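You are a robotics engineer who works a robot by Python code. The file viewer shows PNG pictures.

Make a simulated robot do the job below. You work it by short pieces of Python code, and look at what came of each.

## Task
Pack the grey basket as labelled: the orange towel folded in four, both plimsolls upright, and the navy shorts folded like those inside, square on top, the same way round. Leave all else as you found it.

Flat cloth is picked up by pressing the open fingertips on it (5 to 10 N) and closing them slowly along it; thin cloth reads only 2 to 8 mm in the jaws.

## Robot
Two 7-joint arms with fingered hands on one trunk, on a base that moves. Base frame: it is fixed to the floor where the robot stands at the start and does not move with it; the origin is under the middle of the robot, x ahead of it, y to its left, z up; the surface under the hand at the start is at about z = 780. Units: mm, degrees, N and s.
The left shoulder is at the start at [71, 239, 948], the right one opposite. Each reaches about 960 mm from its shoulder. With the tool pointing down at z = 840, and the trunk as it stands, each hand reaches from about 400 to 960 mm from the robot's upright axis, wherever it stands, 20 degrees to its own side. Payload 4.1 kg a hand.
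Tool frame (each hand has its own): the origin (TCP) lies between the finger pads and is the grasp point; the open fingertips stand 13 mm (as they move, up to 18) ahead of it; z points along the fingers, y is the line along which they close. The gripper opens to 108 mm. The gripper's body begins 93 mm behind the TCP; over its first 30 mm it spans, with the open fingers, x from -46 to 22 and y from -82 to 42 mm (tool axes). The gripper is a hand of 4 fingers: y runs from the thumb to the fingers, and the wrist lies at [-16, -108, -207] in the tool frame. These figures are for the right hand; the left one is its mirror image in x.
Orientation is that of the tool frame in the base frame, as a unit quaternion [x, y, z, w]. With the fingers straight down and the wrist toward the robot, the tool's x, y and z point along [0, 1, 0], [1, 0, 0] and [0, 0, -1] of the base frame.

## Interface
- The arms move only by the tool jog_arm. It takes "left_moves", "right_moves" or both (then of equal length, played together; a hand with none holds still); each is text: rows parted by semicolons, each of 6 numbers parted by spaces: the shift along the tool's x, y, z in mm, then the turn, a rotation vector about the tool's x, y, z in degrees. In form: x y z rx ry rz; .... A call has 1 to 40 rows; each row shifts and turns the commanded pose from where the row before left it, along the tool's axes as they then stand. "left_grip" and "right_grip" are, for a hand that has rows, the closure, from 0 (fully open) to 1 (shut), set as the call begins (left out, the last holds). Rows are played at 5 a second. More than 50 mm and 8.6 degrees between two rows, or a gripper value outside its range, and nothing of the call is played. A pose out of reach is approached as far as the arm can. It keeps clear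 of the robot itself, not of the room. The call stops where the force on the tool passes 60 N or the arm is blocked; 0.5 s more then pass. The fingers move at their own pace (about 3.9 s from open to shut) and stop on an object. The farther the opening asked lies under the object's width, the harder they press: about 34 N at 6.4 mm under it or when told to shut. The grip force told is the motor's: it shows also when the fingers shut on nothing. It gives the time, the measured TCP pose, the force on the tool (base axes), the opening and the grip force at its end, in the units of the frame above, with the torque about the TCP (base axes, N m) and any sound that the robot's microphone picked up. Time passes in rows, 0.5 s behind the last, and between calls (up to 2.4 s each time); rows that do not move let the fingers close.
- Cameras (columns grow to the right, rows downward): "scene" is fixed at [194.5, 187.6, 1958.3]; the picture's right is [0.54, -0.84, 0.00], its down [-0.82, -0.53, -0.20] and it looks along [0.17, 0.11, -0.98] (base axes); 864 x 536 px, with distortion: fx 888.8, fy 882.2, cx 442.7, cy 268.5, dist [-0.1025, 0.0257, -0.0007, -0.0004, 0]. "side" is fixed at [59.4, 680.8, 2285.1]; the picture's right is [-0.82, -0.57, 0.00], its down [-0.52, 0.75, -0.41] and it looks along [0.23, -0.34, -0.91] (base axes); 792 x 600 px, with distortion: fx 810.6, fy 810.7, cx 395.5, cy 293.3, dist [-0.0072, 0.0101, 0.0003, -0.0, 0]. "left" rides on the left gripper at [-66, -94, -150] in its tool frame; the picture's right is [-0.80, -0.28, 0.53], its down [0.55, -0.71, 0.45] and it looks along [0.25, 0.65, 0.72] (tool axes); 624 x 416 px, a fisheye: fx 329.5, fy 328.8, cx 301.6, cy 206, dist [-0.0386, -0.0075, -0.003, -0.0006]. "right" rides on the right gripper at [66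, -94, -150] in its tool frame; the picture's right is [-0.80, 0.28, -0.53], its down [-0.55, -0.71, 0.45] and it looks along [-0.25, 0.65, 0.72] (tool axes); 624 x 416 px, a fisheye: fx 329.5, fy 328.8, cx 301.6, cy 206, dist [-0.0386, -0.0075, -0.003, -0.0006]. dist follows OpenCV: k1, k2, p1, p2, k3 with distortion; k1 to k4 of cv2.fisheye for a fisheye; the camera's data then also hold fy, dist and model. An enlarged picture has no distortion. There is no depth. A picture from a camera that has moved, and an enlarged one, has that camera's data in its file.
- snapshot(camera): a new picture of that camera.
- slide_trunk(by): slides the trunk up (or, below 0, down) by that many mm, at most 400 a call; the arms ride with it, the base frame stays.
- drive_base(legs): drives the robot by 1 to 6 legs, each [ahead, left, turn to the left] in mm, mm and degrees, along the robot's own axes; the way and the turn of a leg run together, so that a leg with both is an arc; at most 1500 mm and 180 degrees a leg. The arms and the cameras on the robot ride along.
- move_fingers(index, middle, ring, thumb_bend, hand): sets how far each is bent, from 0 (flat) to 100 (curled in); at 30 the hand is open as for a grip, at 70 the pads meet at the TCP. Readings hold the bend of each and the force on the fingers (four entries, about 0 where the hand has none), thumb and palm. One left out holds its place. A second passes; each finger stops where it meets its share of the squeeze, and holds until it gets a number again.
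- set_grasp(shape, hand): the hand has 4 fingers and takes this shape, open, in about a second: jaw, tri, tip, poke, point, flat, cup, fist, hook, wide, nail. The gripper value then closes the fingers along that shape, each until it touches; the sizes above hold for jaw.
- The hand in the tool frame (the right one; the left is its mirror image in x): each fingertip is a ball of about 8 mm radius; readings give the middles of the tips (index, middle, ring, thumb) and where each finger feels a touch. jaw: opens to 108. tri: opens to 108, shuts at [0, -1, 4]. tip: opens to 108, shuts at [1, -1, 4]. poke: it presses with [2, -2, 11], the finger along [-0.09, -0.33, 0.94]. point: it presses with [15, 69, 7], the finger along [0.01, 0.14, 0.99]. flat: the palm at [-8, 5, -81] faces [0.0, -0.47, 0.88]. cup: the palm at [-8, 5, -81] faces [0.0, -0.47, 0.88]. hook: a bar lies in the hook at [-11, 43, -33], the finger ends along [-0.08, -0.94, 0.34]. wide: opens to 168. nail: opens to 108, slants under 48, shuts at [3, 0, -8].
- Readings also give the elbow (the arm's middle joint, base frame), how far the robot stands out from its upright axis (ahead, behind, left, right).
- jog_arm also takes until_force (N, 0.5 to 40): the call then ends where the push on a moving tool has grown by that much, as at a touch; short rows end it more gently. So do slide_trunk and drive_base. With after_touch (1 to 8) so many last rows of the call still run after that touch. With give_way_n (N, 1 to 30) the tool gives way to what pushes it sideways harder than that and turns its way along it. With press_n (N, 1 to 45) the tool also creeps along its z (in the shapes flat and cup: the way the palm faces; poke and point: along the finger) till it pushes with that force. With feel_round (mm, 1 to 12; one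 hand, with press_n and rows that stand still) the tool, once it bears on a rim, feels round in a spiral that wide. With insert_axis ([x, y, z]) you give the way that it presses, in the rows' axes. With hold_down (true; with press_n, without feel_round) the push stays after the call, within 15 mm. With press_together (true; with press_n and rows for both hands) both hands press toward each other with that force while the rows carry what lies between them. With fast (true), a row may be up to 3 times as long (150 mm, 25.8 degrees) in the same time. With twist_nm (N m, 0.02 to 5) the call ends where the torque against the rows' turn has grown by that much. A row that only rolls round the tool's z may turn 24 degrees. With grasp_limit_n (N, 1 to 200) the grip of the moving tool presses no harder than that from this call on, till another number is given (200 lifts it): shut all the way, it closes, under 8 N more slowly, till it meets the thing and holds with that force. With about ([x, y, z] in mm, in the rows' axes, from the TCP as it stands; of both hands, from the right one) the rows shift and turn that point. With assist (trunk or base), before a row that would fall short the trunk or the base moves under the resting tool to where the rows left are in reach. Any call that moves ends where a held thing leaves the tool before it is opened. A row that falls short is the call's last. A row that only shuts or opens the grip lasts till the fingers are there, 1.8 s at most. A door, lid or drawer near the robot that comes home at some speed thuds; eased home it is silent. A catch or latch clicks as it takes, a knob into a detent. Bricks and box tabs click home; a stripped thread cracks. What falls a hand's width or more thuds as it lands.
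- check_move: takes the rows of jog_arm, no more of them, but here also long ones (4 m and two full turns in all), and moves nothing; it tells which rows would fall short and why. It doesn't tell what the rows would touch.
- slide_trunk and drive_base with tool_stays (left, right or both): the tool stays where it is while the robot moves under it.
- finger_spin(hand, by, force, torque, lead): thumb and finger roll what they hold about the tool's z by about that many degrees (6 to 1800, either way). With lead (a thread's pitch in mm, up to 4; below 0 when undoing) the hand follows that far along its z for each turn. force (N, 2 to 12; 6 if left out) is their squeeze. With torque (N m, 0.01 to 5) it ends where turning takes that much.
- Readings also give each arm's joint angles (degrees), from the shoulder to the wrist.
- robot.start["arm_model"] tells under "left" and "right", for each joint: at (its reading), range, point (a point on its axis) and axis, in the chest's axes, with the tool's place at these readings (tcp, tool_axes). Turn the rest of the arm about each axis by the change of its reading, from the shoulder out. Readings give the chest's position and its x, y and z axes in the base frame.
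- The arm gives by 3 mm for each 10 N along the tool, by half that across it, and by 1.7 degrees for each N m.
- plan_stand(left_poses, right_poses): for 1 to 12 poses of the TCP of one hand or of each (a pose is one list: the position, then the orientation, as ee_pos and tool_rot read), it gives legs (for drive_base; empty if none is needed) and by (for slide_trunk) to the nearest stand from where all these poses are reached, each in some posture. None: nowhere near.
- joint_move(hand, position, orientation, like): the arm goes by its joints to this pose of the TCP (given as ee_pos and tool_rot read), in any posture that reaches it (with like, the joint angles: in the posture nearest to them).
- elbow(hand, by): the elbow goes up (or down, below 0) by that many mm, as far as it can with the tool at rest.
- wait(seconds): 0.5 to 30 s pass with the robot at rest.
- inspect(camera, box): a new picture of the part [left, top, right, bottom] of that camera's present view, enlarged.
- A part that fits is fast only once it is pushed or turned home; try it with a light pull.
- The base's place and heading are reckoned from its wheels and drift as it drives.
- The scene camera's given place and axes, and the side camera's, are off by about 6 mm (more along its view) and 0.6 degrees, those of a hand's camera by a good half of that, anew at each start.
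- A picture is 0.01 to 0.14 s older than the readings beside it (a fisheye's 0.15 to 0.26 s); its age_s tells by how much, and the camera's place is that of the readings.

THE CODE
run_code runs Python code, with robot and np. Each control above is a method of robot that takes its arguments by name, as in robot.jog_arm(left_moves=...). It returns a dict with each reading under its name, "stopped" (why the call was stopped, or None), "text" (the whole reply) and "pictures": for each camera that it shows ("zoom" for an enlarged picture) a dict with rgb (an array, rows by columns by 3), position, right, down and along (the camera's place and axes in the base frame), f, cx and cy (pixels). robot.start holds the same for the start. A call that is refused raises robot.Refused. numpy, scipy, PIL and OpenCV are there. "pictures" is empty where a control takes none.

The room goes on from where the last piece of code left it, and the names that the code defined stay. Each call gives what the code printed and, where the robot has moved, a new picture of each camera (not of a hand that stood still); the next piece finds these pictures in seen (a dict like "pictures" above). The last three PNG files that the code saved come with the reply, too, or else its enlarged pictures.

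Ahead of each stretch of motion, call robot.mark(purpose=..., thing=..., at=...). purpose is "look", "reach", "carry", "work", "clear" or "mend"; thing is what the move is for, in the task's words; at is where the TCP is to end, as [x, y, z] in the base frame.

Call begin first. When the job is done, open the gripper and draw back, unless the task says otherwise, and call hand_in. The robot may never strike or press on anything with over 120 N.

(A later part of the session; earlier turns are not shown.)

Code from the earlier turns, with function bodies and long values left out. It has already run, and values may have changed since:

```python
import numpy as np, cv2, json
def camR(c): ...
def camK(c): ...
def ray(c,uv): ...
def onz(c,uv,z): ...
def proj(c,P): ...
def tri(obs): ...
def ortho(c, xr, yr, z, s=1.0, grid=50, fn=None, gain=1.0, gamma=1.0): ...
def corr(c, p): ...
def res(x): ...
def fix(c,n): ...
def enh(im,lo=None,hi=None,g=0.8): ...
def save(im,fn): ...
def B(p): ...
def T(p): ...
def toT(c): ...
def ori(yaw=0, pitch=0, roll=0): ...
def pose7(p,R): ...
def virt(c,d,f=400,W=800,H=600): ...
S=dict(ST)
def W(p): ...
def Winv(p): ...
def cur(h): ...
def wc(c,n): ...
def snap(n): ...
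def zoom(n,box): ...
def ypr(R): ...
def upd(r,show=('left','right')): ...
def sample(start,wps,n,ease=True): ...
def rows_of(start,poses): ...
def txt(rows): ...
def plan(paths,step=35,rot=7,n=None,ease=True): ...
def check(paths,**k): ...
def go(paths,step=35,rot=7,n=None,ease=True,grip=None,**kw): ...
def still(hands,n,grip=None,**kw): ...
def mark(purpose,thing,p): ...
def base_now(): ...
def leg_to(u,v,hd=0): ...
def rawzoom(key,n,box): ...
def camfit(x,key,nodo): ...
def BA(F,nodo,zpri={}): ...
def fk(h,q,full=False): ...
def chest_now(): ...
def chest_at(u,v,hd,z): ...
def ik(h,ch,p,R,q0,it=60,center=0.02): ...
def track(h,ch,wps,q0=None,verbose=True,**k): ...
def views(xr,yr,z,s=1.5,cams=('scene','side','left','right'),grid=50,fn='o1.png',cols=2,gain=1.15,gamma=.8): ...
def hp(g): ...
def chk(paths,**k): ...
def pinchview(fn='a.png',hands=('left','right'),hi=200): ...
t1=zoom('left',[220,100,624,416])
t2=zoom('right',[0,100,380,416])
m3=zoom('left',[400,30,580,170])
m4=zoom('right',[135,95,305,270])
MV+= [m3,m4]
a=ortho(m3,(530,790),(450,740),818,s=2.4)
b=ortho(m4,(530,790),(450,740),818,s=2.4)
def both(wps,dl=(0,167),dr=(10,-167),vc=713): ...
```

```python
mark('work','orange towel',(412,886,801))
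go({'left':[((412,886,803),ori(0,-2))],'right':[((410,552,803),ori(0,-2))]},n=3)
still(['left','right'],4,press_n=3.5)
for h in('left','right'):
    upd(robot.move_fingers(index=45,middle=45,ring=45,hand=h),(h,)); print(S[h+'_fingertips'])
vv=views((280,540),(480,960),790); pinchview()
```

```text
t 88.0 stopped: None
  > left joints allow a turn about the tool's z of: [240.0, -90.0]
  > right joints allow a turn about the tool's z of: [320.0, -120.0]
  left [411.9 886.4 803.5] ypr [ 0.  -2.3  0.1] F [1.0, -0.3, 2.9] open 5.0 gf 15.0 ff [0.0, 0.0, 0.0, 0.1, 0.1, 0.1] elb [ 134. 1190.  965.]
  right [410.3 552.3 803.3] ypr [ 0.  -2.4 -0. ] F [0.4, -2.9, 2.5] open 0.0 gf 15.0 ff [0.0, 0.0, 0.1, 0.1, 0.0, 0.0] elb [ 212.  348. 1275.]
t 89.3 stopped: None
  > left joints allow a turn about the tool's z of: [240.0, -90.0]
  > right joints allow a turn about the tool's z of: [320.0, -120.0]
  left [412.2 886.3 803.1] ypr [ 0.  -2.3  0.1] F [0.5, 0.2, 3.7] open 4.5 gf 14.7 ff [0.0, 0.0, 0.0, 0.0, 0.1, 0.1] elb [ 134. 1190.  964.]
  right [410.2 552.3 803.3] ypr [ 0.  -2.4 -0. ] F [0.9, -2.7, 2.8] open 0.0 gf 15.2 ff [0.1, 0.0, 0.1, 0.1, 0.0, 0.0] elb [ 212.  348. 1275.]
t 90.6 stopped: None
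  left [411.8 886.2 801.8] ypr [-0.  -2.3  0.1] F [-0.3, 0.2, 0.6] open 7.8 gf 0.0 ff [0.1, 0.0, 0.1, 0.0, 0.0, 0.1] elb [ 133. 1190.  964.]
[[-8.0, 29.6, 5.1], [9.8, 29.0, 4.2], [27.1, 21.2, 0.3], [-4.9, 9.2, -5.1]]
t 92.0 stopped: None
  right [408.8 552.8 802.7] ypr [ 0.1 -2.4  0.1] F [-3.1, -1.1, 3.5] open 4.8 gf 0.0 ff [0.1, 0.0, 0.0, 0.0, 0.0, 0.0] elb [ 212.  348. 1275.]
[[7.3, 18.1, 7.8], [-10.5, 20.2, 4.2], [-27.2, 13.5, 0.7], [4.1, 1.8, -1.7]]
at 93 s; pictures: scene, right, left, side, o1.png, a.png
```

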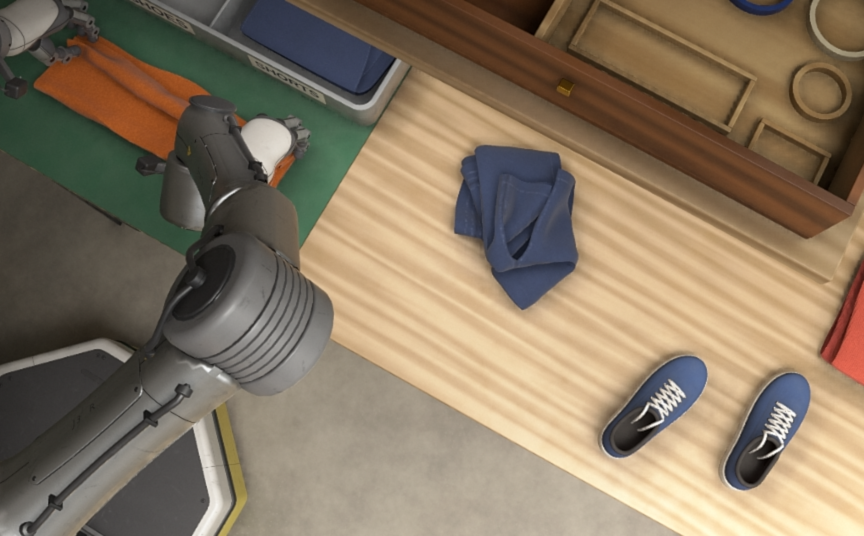

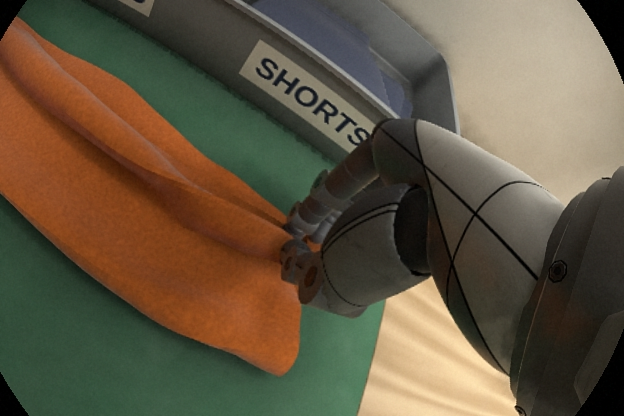

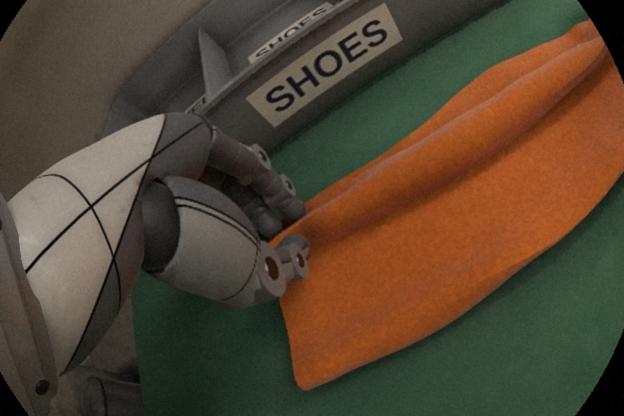

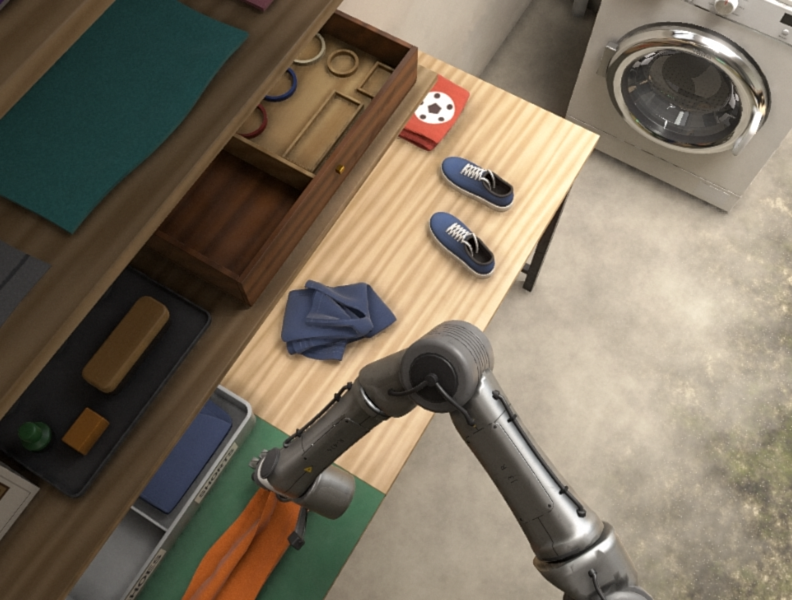

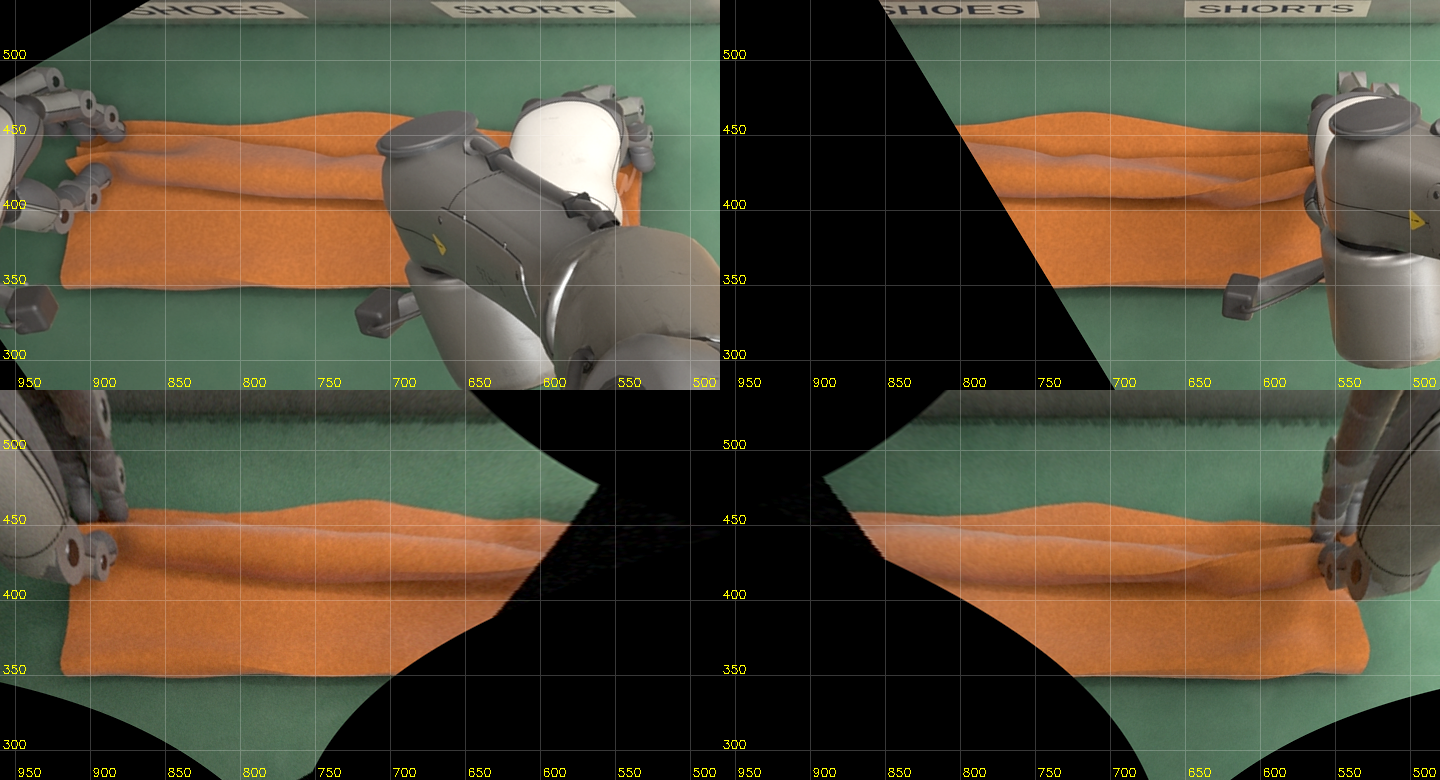

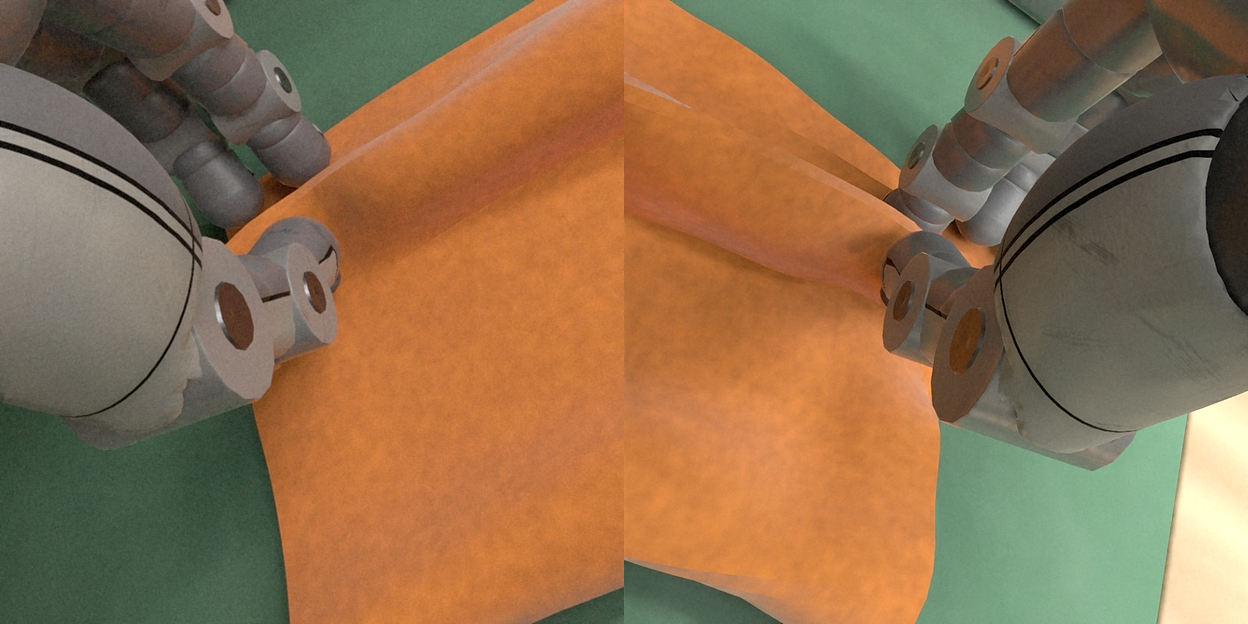

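```python
mark('clear','orange towel',(400,886,880))
go({'left':[((414,886,802),ori(0,-2))],'right':[((412,552,802),ori(0,-2))]},n=6,grip=0.5)
print(S['left_fingertips'],S['right_fingertips'])
go({'left':[((412,886,830),ori()),((400,886,890),ori(-15))],'right':[((410,552,830),ori()),((400,500,890),ori())]},step=25)
vv=views((280,540),(480,960),790)
```

```text
t 94.8 stopped: None
  > left joints allow a turn about the tool's z of: [240.0, -90.0]
  > right joints allow a turn about the tool's z of: [320.0, -120.0]
  left [414.4 886.4 802.2] ypr [-0.  -2.3  0.1] F [0.8, 0.0, 0.4] open 49.0 gf 0.1 ff [0.1, 0.0, 0.0, 0.0, 0.0, 0.1] elb [ 134. 1189.  964.]
  right [413.  551.6 801.3] ypr [ 0.1 -2.   0.3] F [0.3, -2.1, 1.1] open 26.9 gf 0.9 ff [0.0, 0.0, 0.0, 0.0, 0.0, 0.0] elb [ 212.  346. 1272.]
[[-9.1, 34.6, 4.0], [10.4, 33.8, 4.1], [26.7, 31.6, -0.3], [2.8, -33.7, 2.8]] [[7.7, 16.3, 3.5], [-10.1, 12.9, 4.5], [-27.3, 10.0, 0.8], [-3.1, -26.9, 2.2]]
t 96.5 stopped: None
  > left joints allow a turn about the tool's z of: [230.0, -100.0]
  > right joints allow a turn about the tool's z of: [320.0, -20.0]
  left [399.9 886.  890.1] ypr [-15.1   0.5   0.2] F [-0.7, 1.1, 0.9] open 52.1 gf 0.2 ff [0.1, 0.1, 0.1, 0.1, 0.0, 0.0] elb [ 134. 1220. 1016.]
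  right [399.2 500.1 890.2] ypr [ 0.1 -0.  -0.3] F [1.5, -3.0, -0.9] open 52.4 gf 0.1 ff [0.1, 0.0, 0.0, 0.1, 0.0, 0.0] elb [ 148.  283. 1326.]
at 97 s; pictures: scene, right, left, side, o1.png
```

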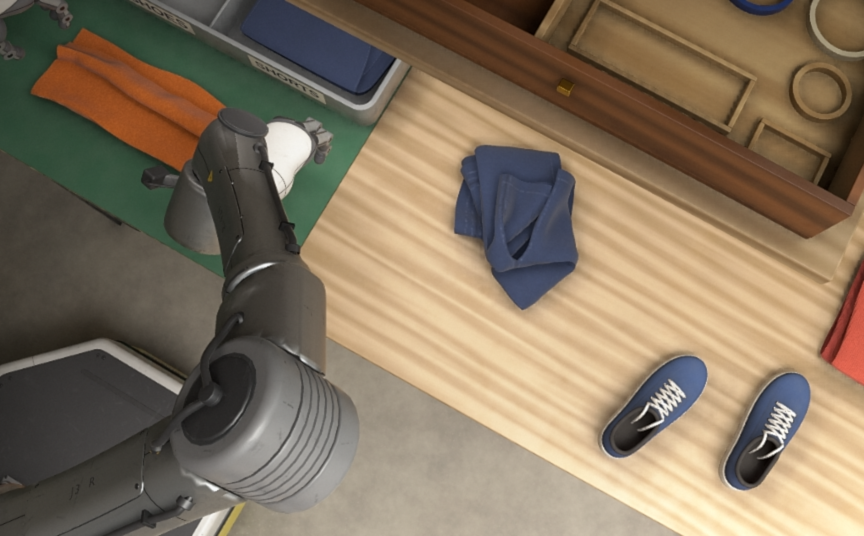

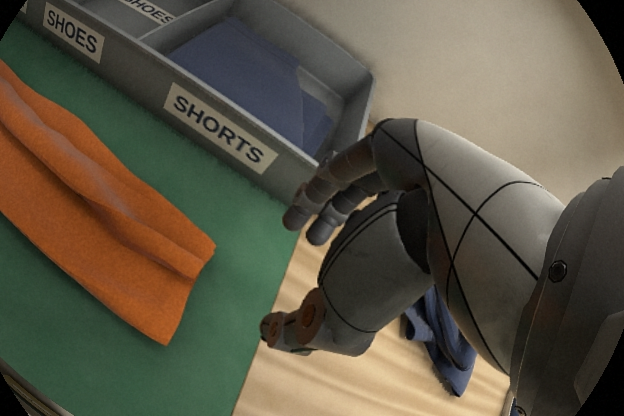

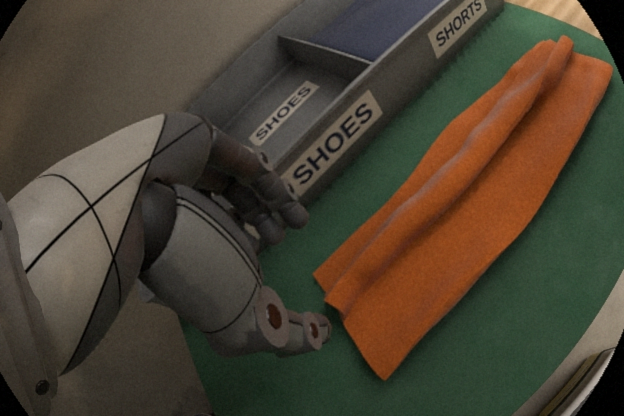

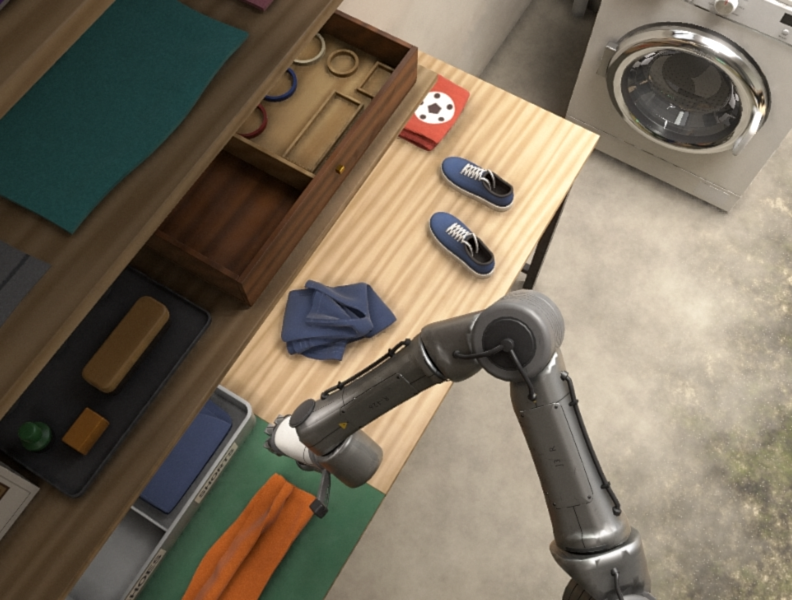

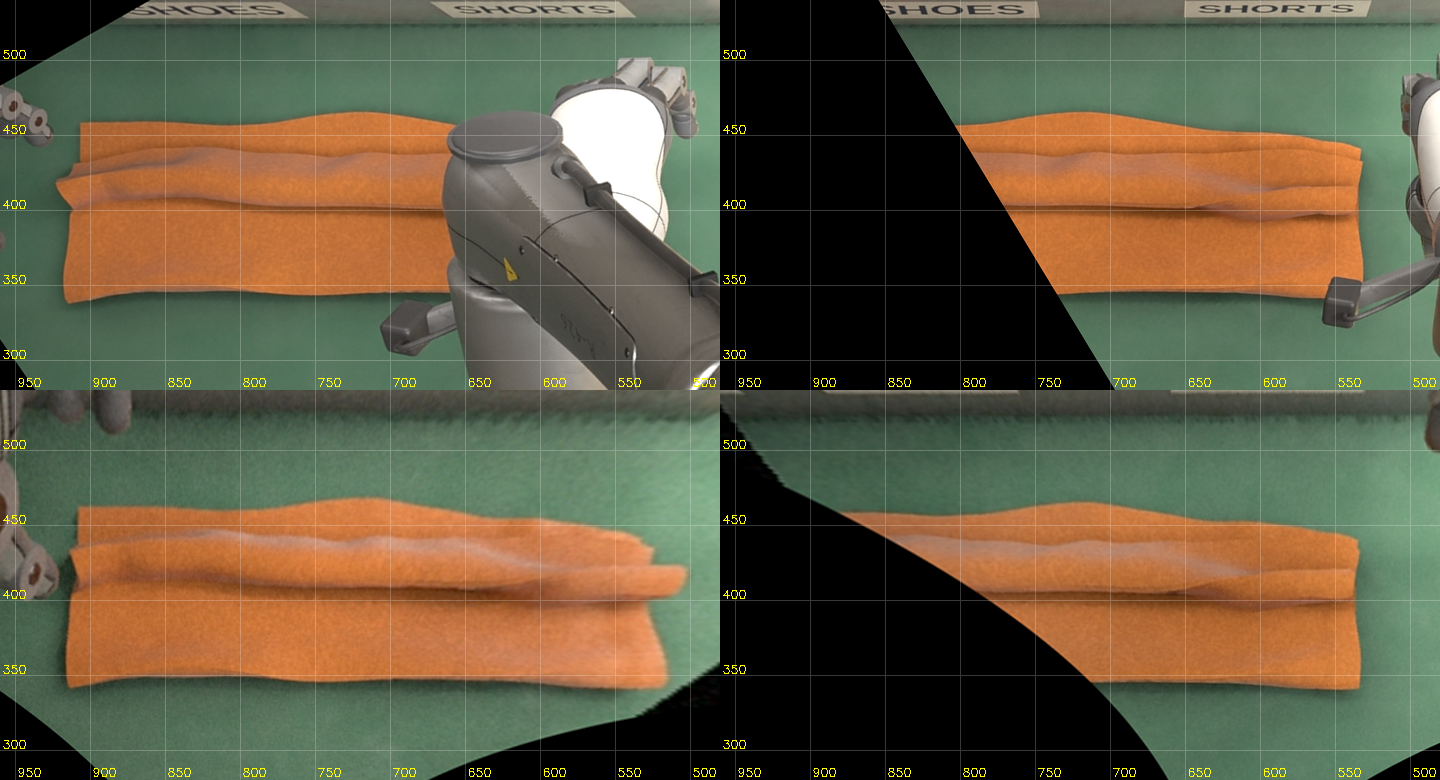

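```python
mark('work','orange towel',(458,872,804))
pa={'left':[((386,835,845),ori(0,5)),((384,822,812),ori(0,5))],'right':[((386,590,845),ori(0,5)),((384,612,812),ori(0,5))]}
go(pa,n=9,grip=0.95)
go({'left':[((389,822,804),ori(0,5)),((420,840,803.5),ori(0,5)),((456,866,803.5),ori(0,5)),((462,870,815),ori(0,5)),((440,850,880),ori(-20,0))],
    'right':[((389,612,804),ori(0,5)),((420,594,803.5),ori(0,5)),((452,570,803.5),ori(0,5)),((459,566,815),ori(0,5)),((430,490,885),ori(0,0))]},step=13)
vv=views((280,540),(480,960),790)
```

```text
t 98.7 stopped: None
  > left joints allow a turn about the tool's z of: [260.0, -30.0]
  > right joints allow a turn about the tool's z of: [290.0, -130.0]
  left [383.3 821.7 811.7] ypr [-0.1  4.8 -0.2] F [-0.3, 2.1, 0.8] open 6.2 gf 0.0 ff [0.0, 0.0, 0.0, 0.0, 0.0, 0.0] elb [ 145. 1152.  938.]
  right [385.2 612.  810.9] ypr [-0.3  5.2  0.4] F [1.2, -1.4, 0.3] open 4.2 gf 0.0 ff [0.1, 0.0, 0.0, 0.0, 0.1, 0.1] elb [ 227.  371. 1255.]
t 103.4 stopped: None
  > left joints allow a turn about the tool's z of: [220.0, -110.0]
  > right joints allow a turn about the tool's z of: [330.0, -20.0]
  left [439.6 849.  880.6] ypr [-19.7   0.3   0. ] F [-1.5, 1.6, 0.9] open 6.2 gf 0.0 ff [0.1, 0.1, 0.1, 0.1, 0.0, 0.0] elb [ 165. 1190. 1025.]
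  right [430.  490.2 886.3] ypr [ 0.1 -0.1 -0.1] F [0.6, -3.2, -0.7] open 5.6 gf 0.0 ff [0.0, 0.0, 0.0, 0.0, 0.1, 0.0] elb [ 155.  281. 1312.]
at 103 s; pictures: scene, right, left, side, o1.png
```

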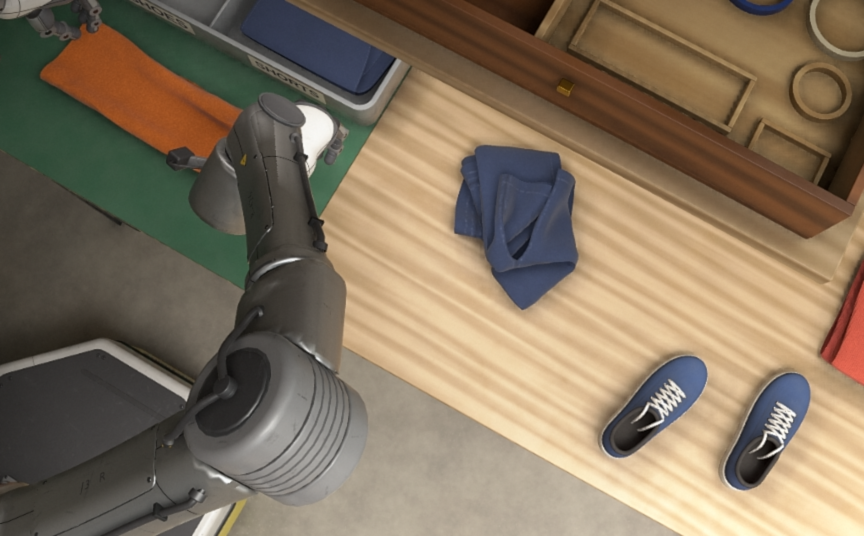

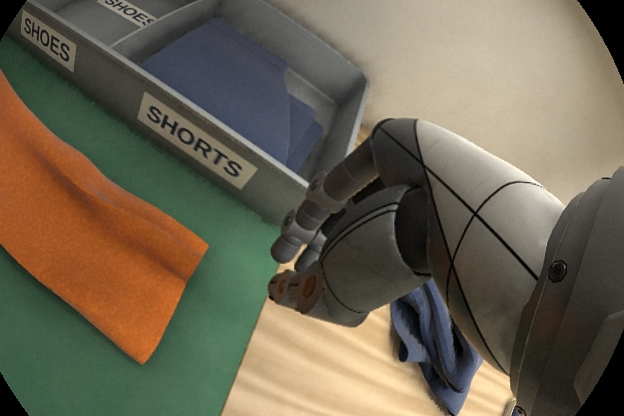

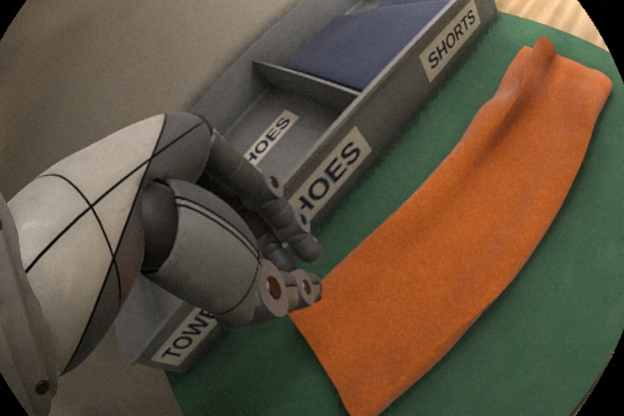

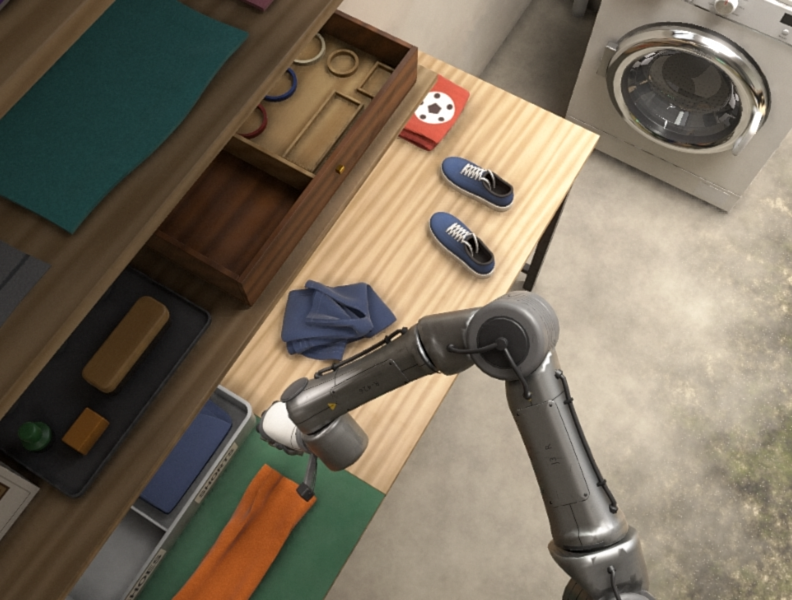

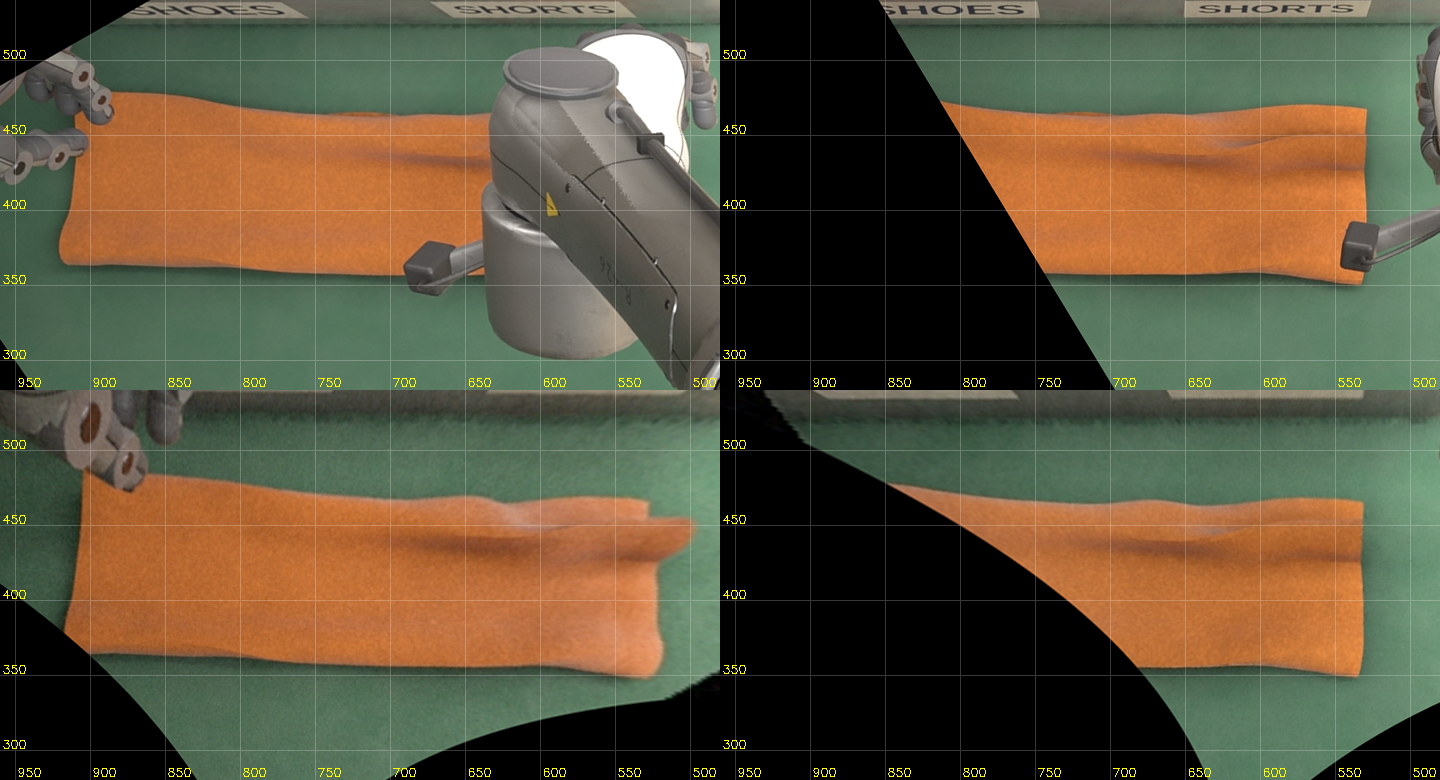

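```python
g2=((408,725,803),ori(-90))
app=[((420,780,860),ori(-60)),((408,725,820),ori(-90))]
carry=[((408,725,900),ori(-90)),((408,735,1000),ori(-85,10)),((440,860,1068),ori(-40,22)),((520,980,1068),ori(0,25)),((575,980,1062),ori(0,25)),((570,980,980),ori(0,15)),((650,980,890),ori(0,10)),((720,980,842),ori(0,10))]
chk({'left':app+[g2]+carry},n=40)
o=track('left',chest_now(),app+[g2]+carry)
for q,err,pts,mg in o: print(pts[5].round(0),end=' ')
```

```text
40 rows: ['every row is in reach']
    [420 780 860] q [ 62.  48. -62. 111.  68. -57.  14.] err 0.0 mg 33 elb [ 189. 1166. 1046.]
    [408 725 820] q [ 65.  39. -64.  98.  90. -58. -25.] err 0.0 mg 46 elb [ 218. 1109. 1040.]
    [408 725 803] q [ 64.  38. -64.  97.  89. -57. -26.] err 0.0 mg 47 elb [ 216. 1106. 1029.]
    [408 725 900] q [ 71.  41. -60. 101.  94. -63. -21.] err 0.0 mg 43 elb [ 226. 1113. 1081.]
    [ 408  735 1000] q [ 72.  47. -51. 105. 100. -61. -17.] err 0.0 mg 39 elb [ 212. 1148. 1107.]
    [ 440  860 1068] q [ 62.  67. -47. 125.  60. -51.  39.] err 0.0 mg 19 elb [ 124. 1254. 1119.]
    [ 520  980 1068] q [ 60.  64. -48. 117.  32. -72.  67.] err 0.0 mg 27 elb [ 131. 1247. 1100.]
    [ 575  980 1062] q [ 63.  59. -50. 105.  32. -67.  64.] err 0.0 mg 39 elb [ 157. 1221. 1097.]
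    [570 980 980] q [ 61.  57. -54. 102.  37. -67.  62.] err 0.0 mg 42 elb [ 160. 1214. 1079.]
    [650 980 890] q [ 64.  45. -59.  76.  41. -55.  52.] err 0.0 mg 60 elb [ 202. 1147. 1051.]
    [720 980 842] q [ 70.  30. -63.  43.  49. -42.  38.] err 0.0 mg 41 elb [ 240. 1051. 1047.]
[ 380.  882. 1067.] [ 424.  833. 1027.] [ 424.  833. 1010.] [ 424.  833. 1107.] [ 412.  878. 1185.] [ 314.  987. 1219.] [ 334.  996. 1210.] [ 389.  996. 1204.] [ 412.  996. 1152.] [ 508.  996. 1075.] [ 578.  996. 1027.]
at 103 s; pictures: scene, side
```

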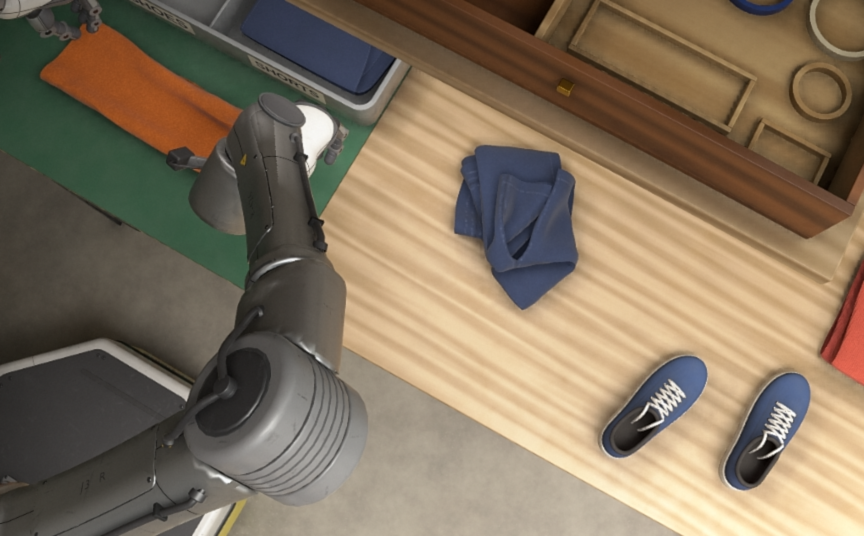

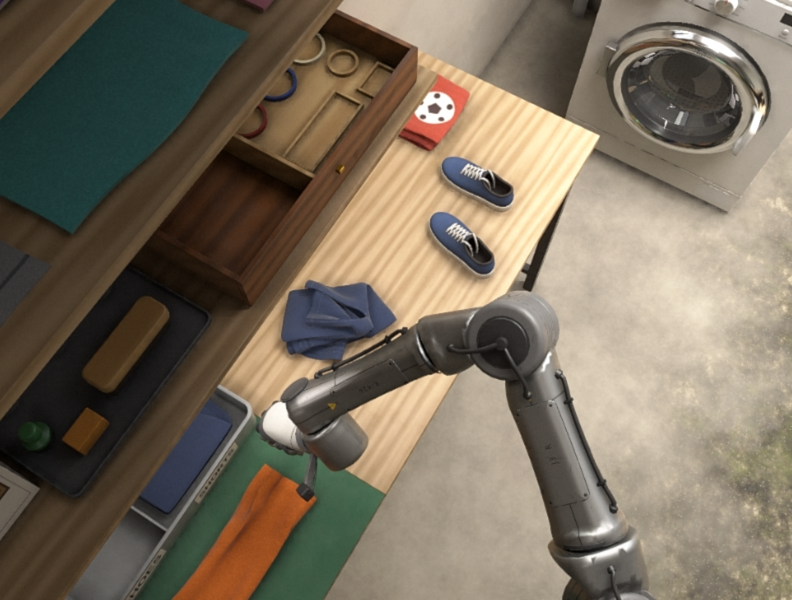

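```python
mark('reach','orange towel',(409,725,800))
go({'left':[((420,775,858),ori(-62)),((409,725,825),ori(-91.5)),((409,725,806),ori(-91.5))]},step=25,rot=8,grip=0.33)
still(['left'],6,press_n=9)
mark('work','orange towel',(409,725,800))
still(['left'],8,grip=1.0,press_n=9,grasp_limit_n=20)
print(S['left_fingertips'])
vv=views((280,540),(480,960),790)
a=zoom('left',[180,150,420,390]); b=zoom('right',[0,40,160,260]); save(np.hstack([enh(a['rgb'],0,200,.75),enh(b['rgb'],0,200,.75)]),'a.png')
```

```text
t 106.2 stopped: None
  > left joints allow a turn about the tool's z of: [150.0, -180.0]
  left [408.9 725.1 805.6] ypr [-91.6  -0.2  -0.3] F [-0.6, 1.6, 1.0] open 73.1 gf 0.0 ff [0.0, 0.1, 0.0, 0.0, 0.1, 0.0] elb [ 216. 1106. 1027.]
t 107.9 stopped: None
  > left joints allow a turn about the tool's z of: [150.0, -180.0]
  left [409.2 725.4 798.2] ypr [-91.5   0.1  -0.1] F [0.0, 2.9, 7.2] open 69.7 gf 0.1 ff [0.0, 0.0, 0.1, 0.0, 0.0, 0.1] elb [ 214. 1105. 1022.]
t 112.8 stopped: None
  > left joints allow a turn about the tool's z of: [150.0, -180.0]
  left [408.7 722.4 796.8] ypr [-91.6   0.3  -0. ] F [1.3, -2.8, 9.9] open 18.2 gf 20.0 ff [0.1, 0.1, 0.1, 0.0, 0.0, 0.0] elb [ 214. 1104. 1020.]
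[[-8.0, 17.1, 3.9], [9.9, 18.8, 3.3], [27.4, 14.2, 0.3], [-2.9, -1.2, -0.6]]
at 113 s; pictures: scene, left, side, o1.png, a.png
```

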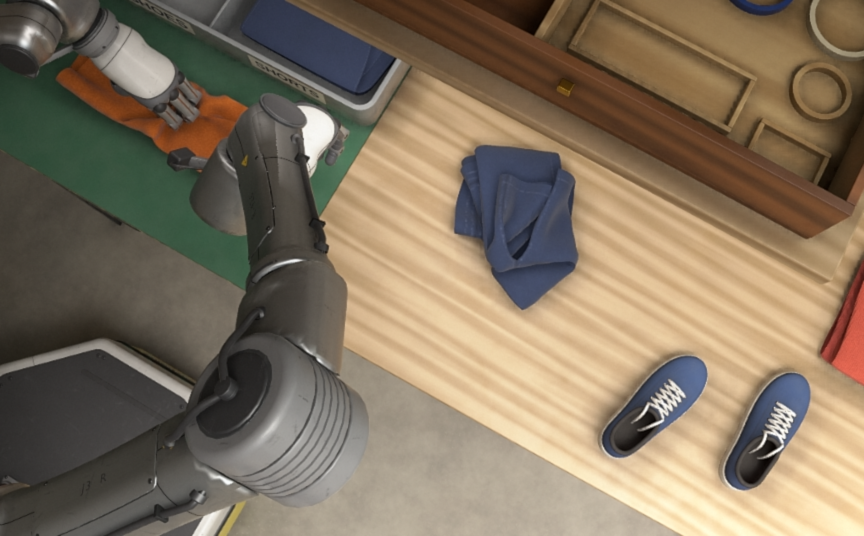

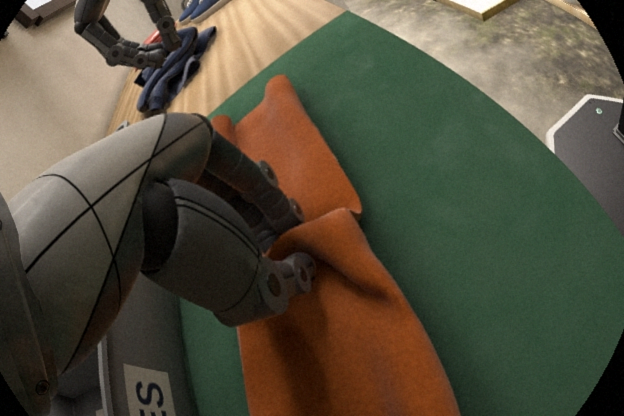

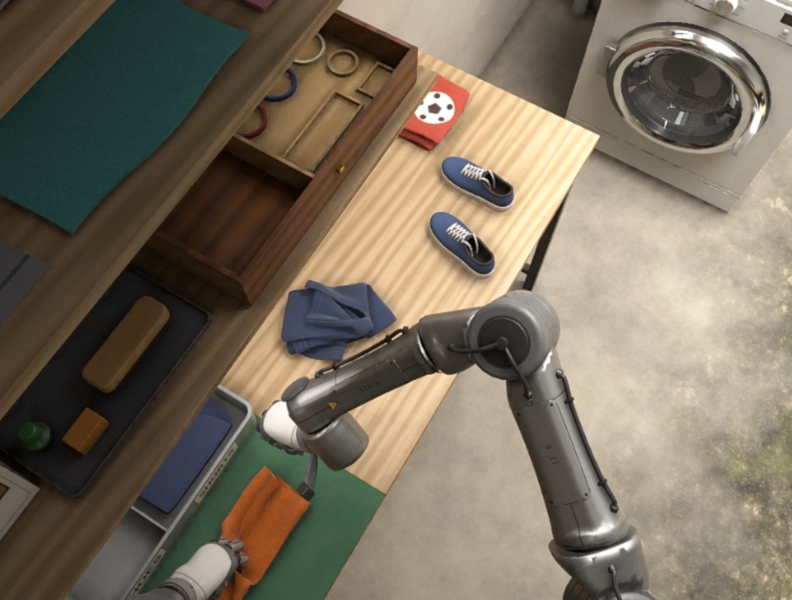

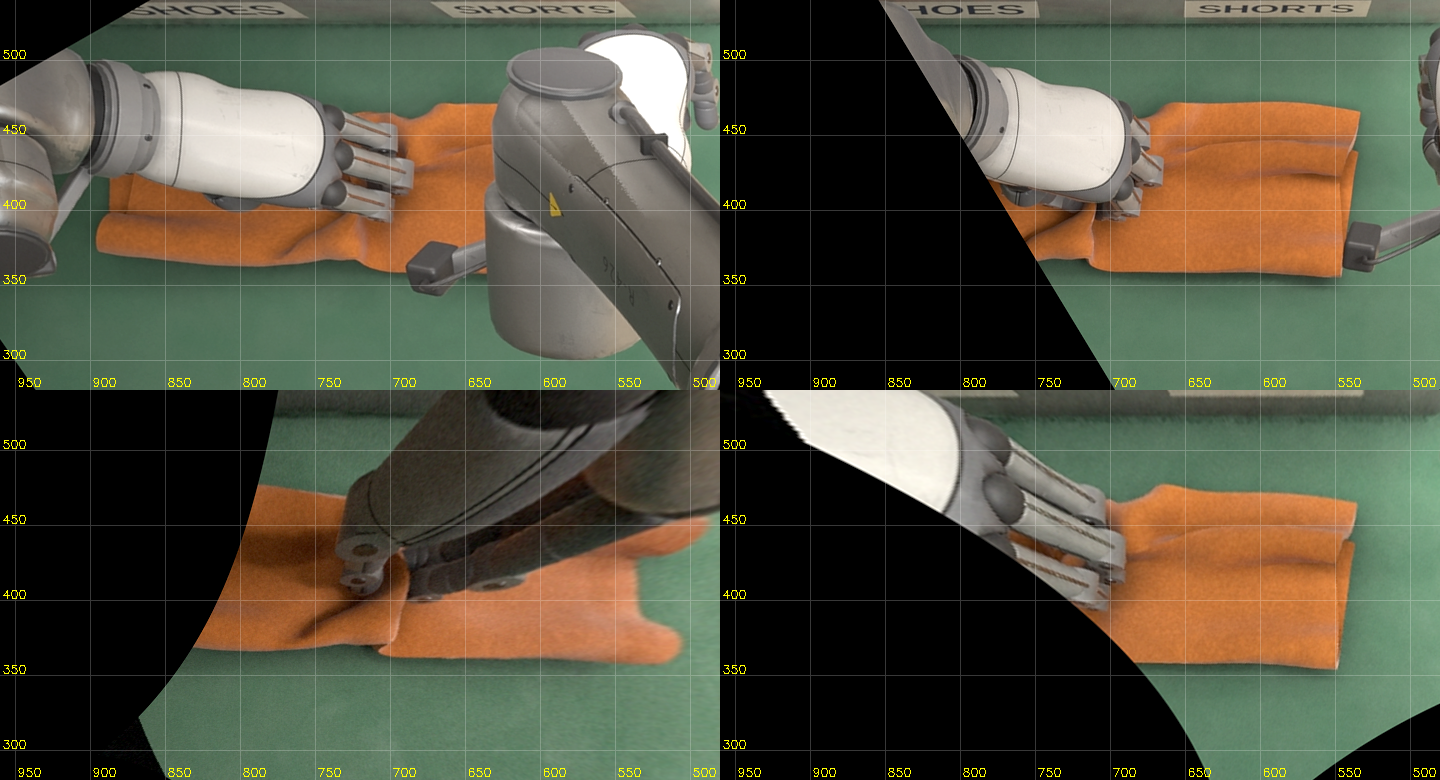

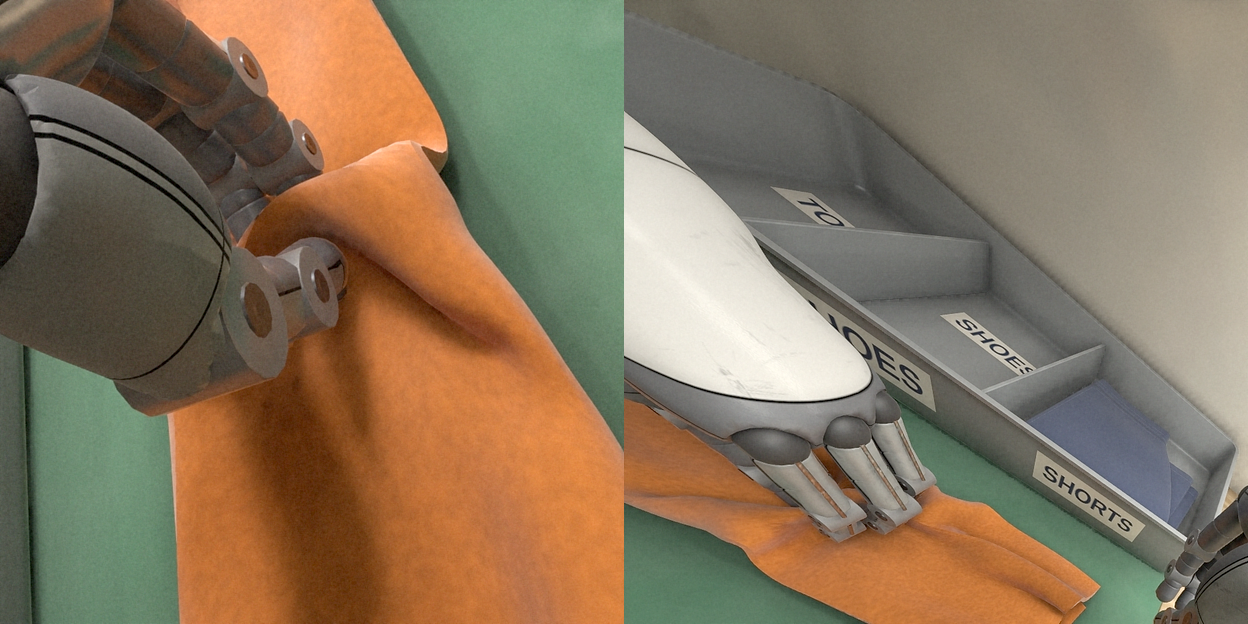

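```python
mark('work','orange towel',(409,722,900))
go({'left':[((409,722,830),ori(-91.5)),((409,722,900),ori(-91.5))]},step=11)
print(S['left_fingertips'])
a=zoom('left',[180,120,460,400]); b=zoom('right',[0,40,190,330]); save(np.hstack([enh(a['rgb'],0,200,.75),enh(b['rgb'],0,200,.75)]),'a.png')
save(zoom('scene',[40,20,280,190])['rgb'],'b.png'); save(zoom('side',[150,460,330,600])['rgb'],'c.png')
```

```text
t 115.7 stopped: None
  > left joints allow a turn about the tool's z of: [150.0, -180.0]
  left [409.2 724.2 894.8] ypr [-91.6  -0.1  -0.5] F [-0.7, 0.4, -1.0] open 12.6 gf 20.3 ff [0.0, 0.0, 0.0, 0.0, 0.1, 0.1] elb [ 225. 1111. 1071.]
[[-8.8, 15.3, 3.4], [10.7, 16.6, 3.0], [27.3, 10.6, 1.2], [-1.9, -1.6, -0.1]]
at 116 s; pictures: scene, left, side, a.png, b.png, c.png
```

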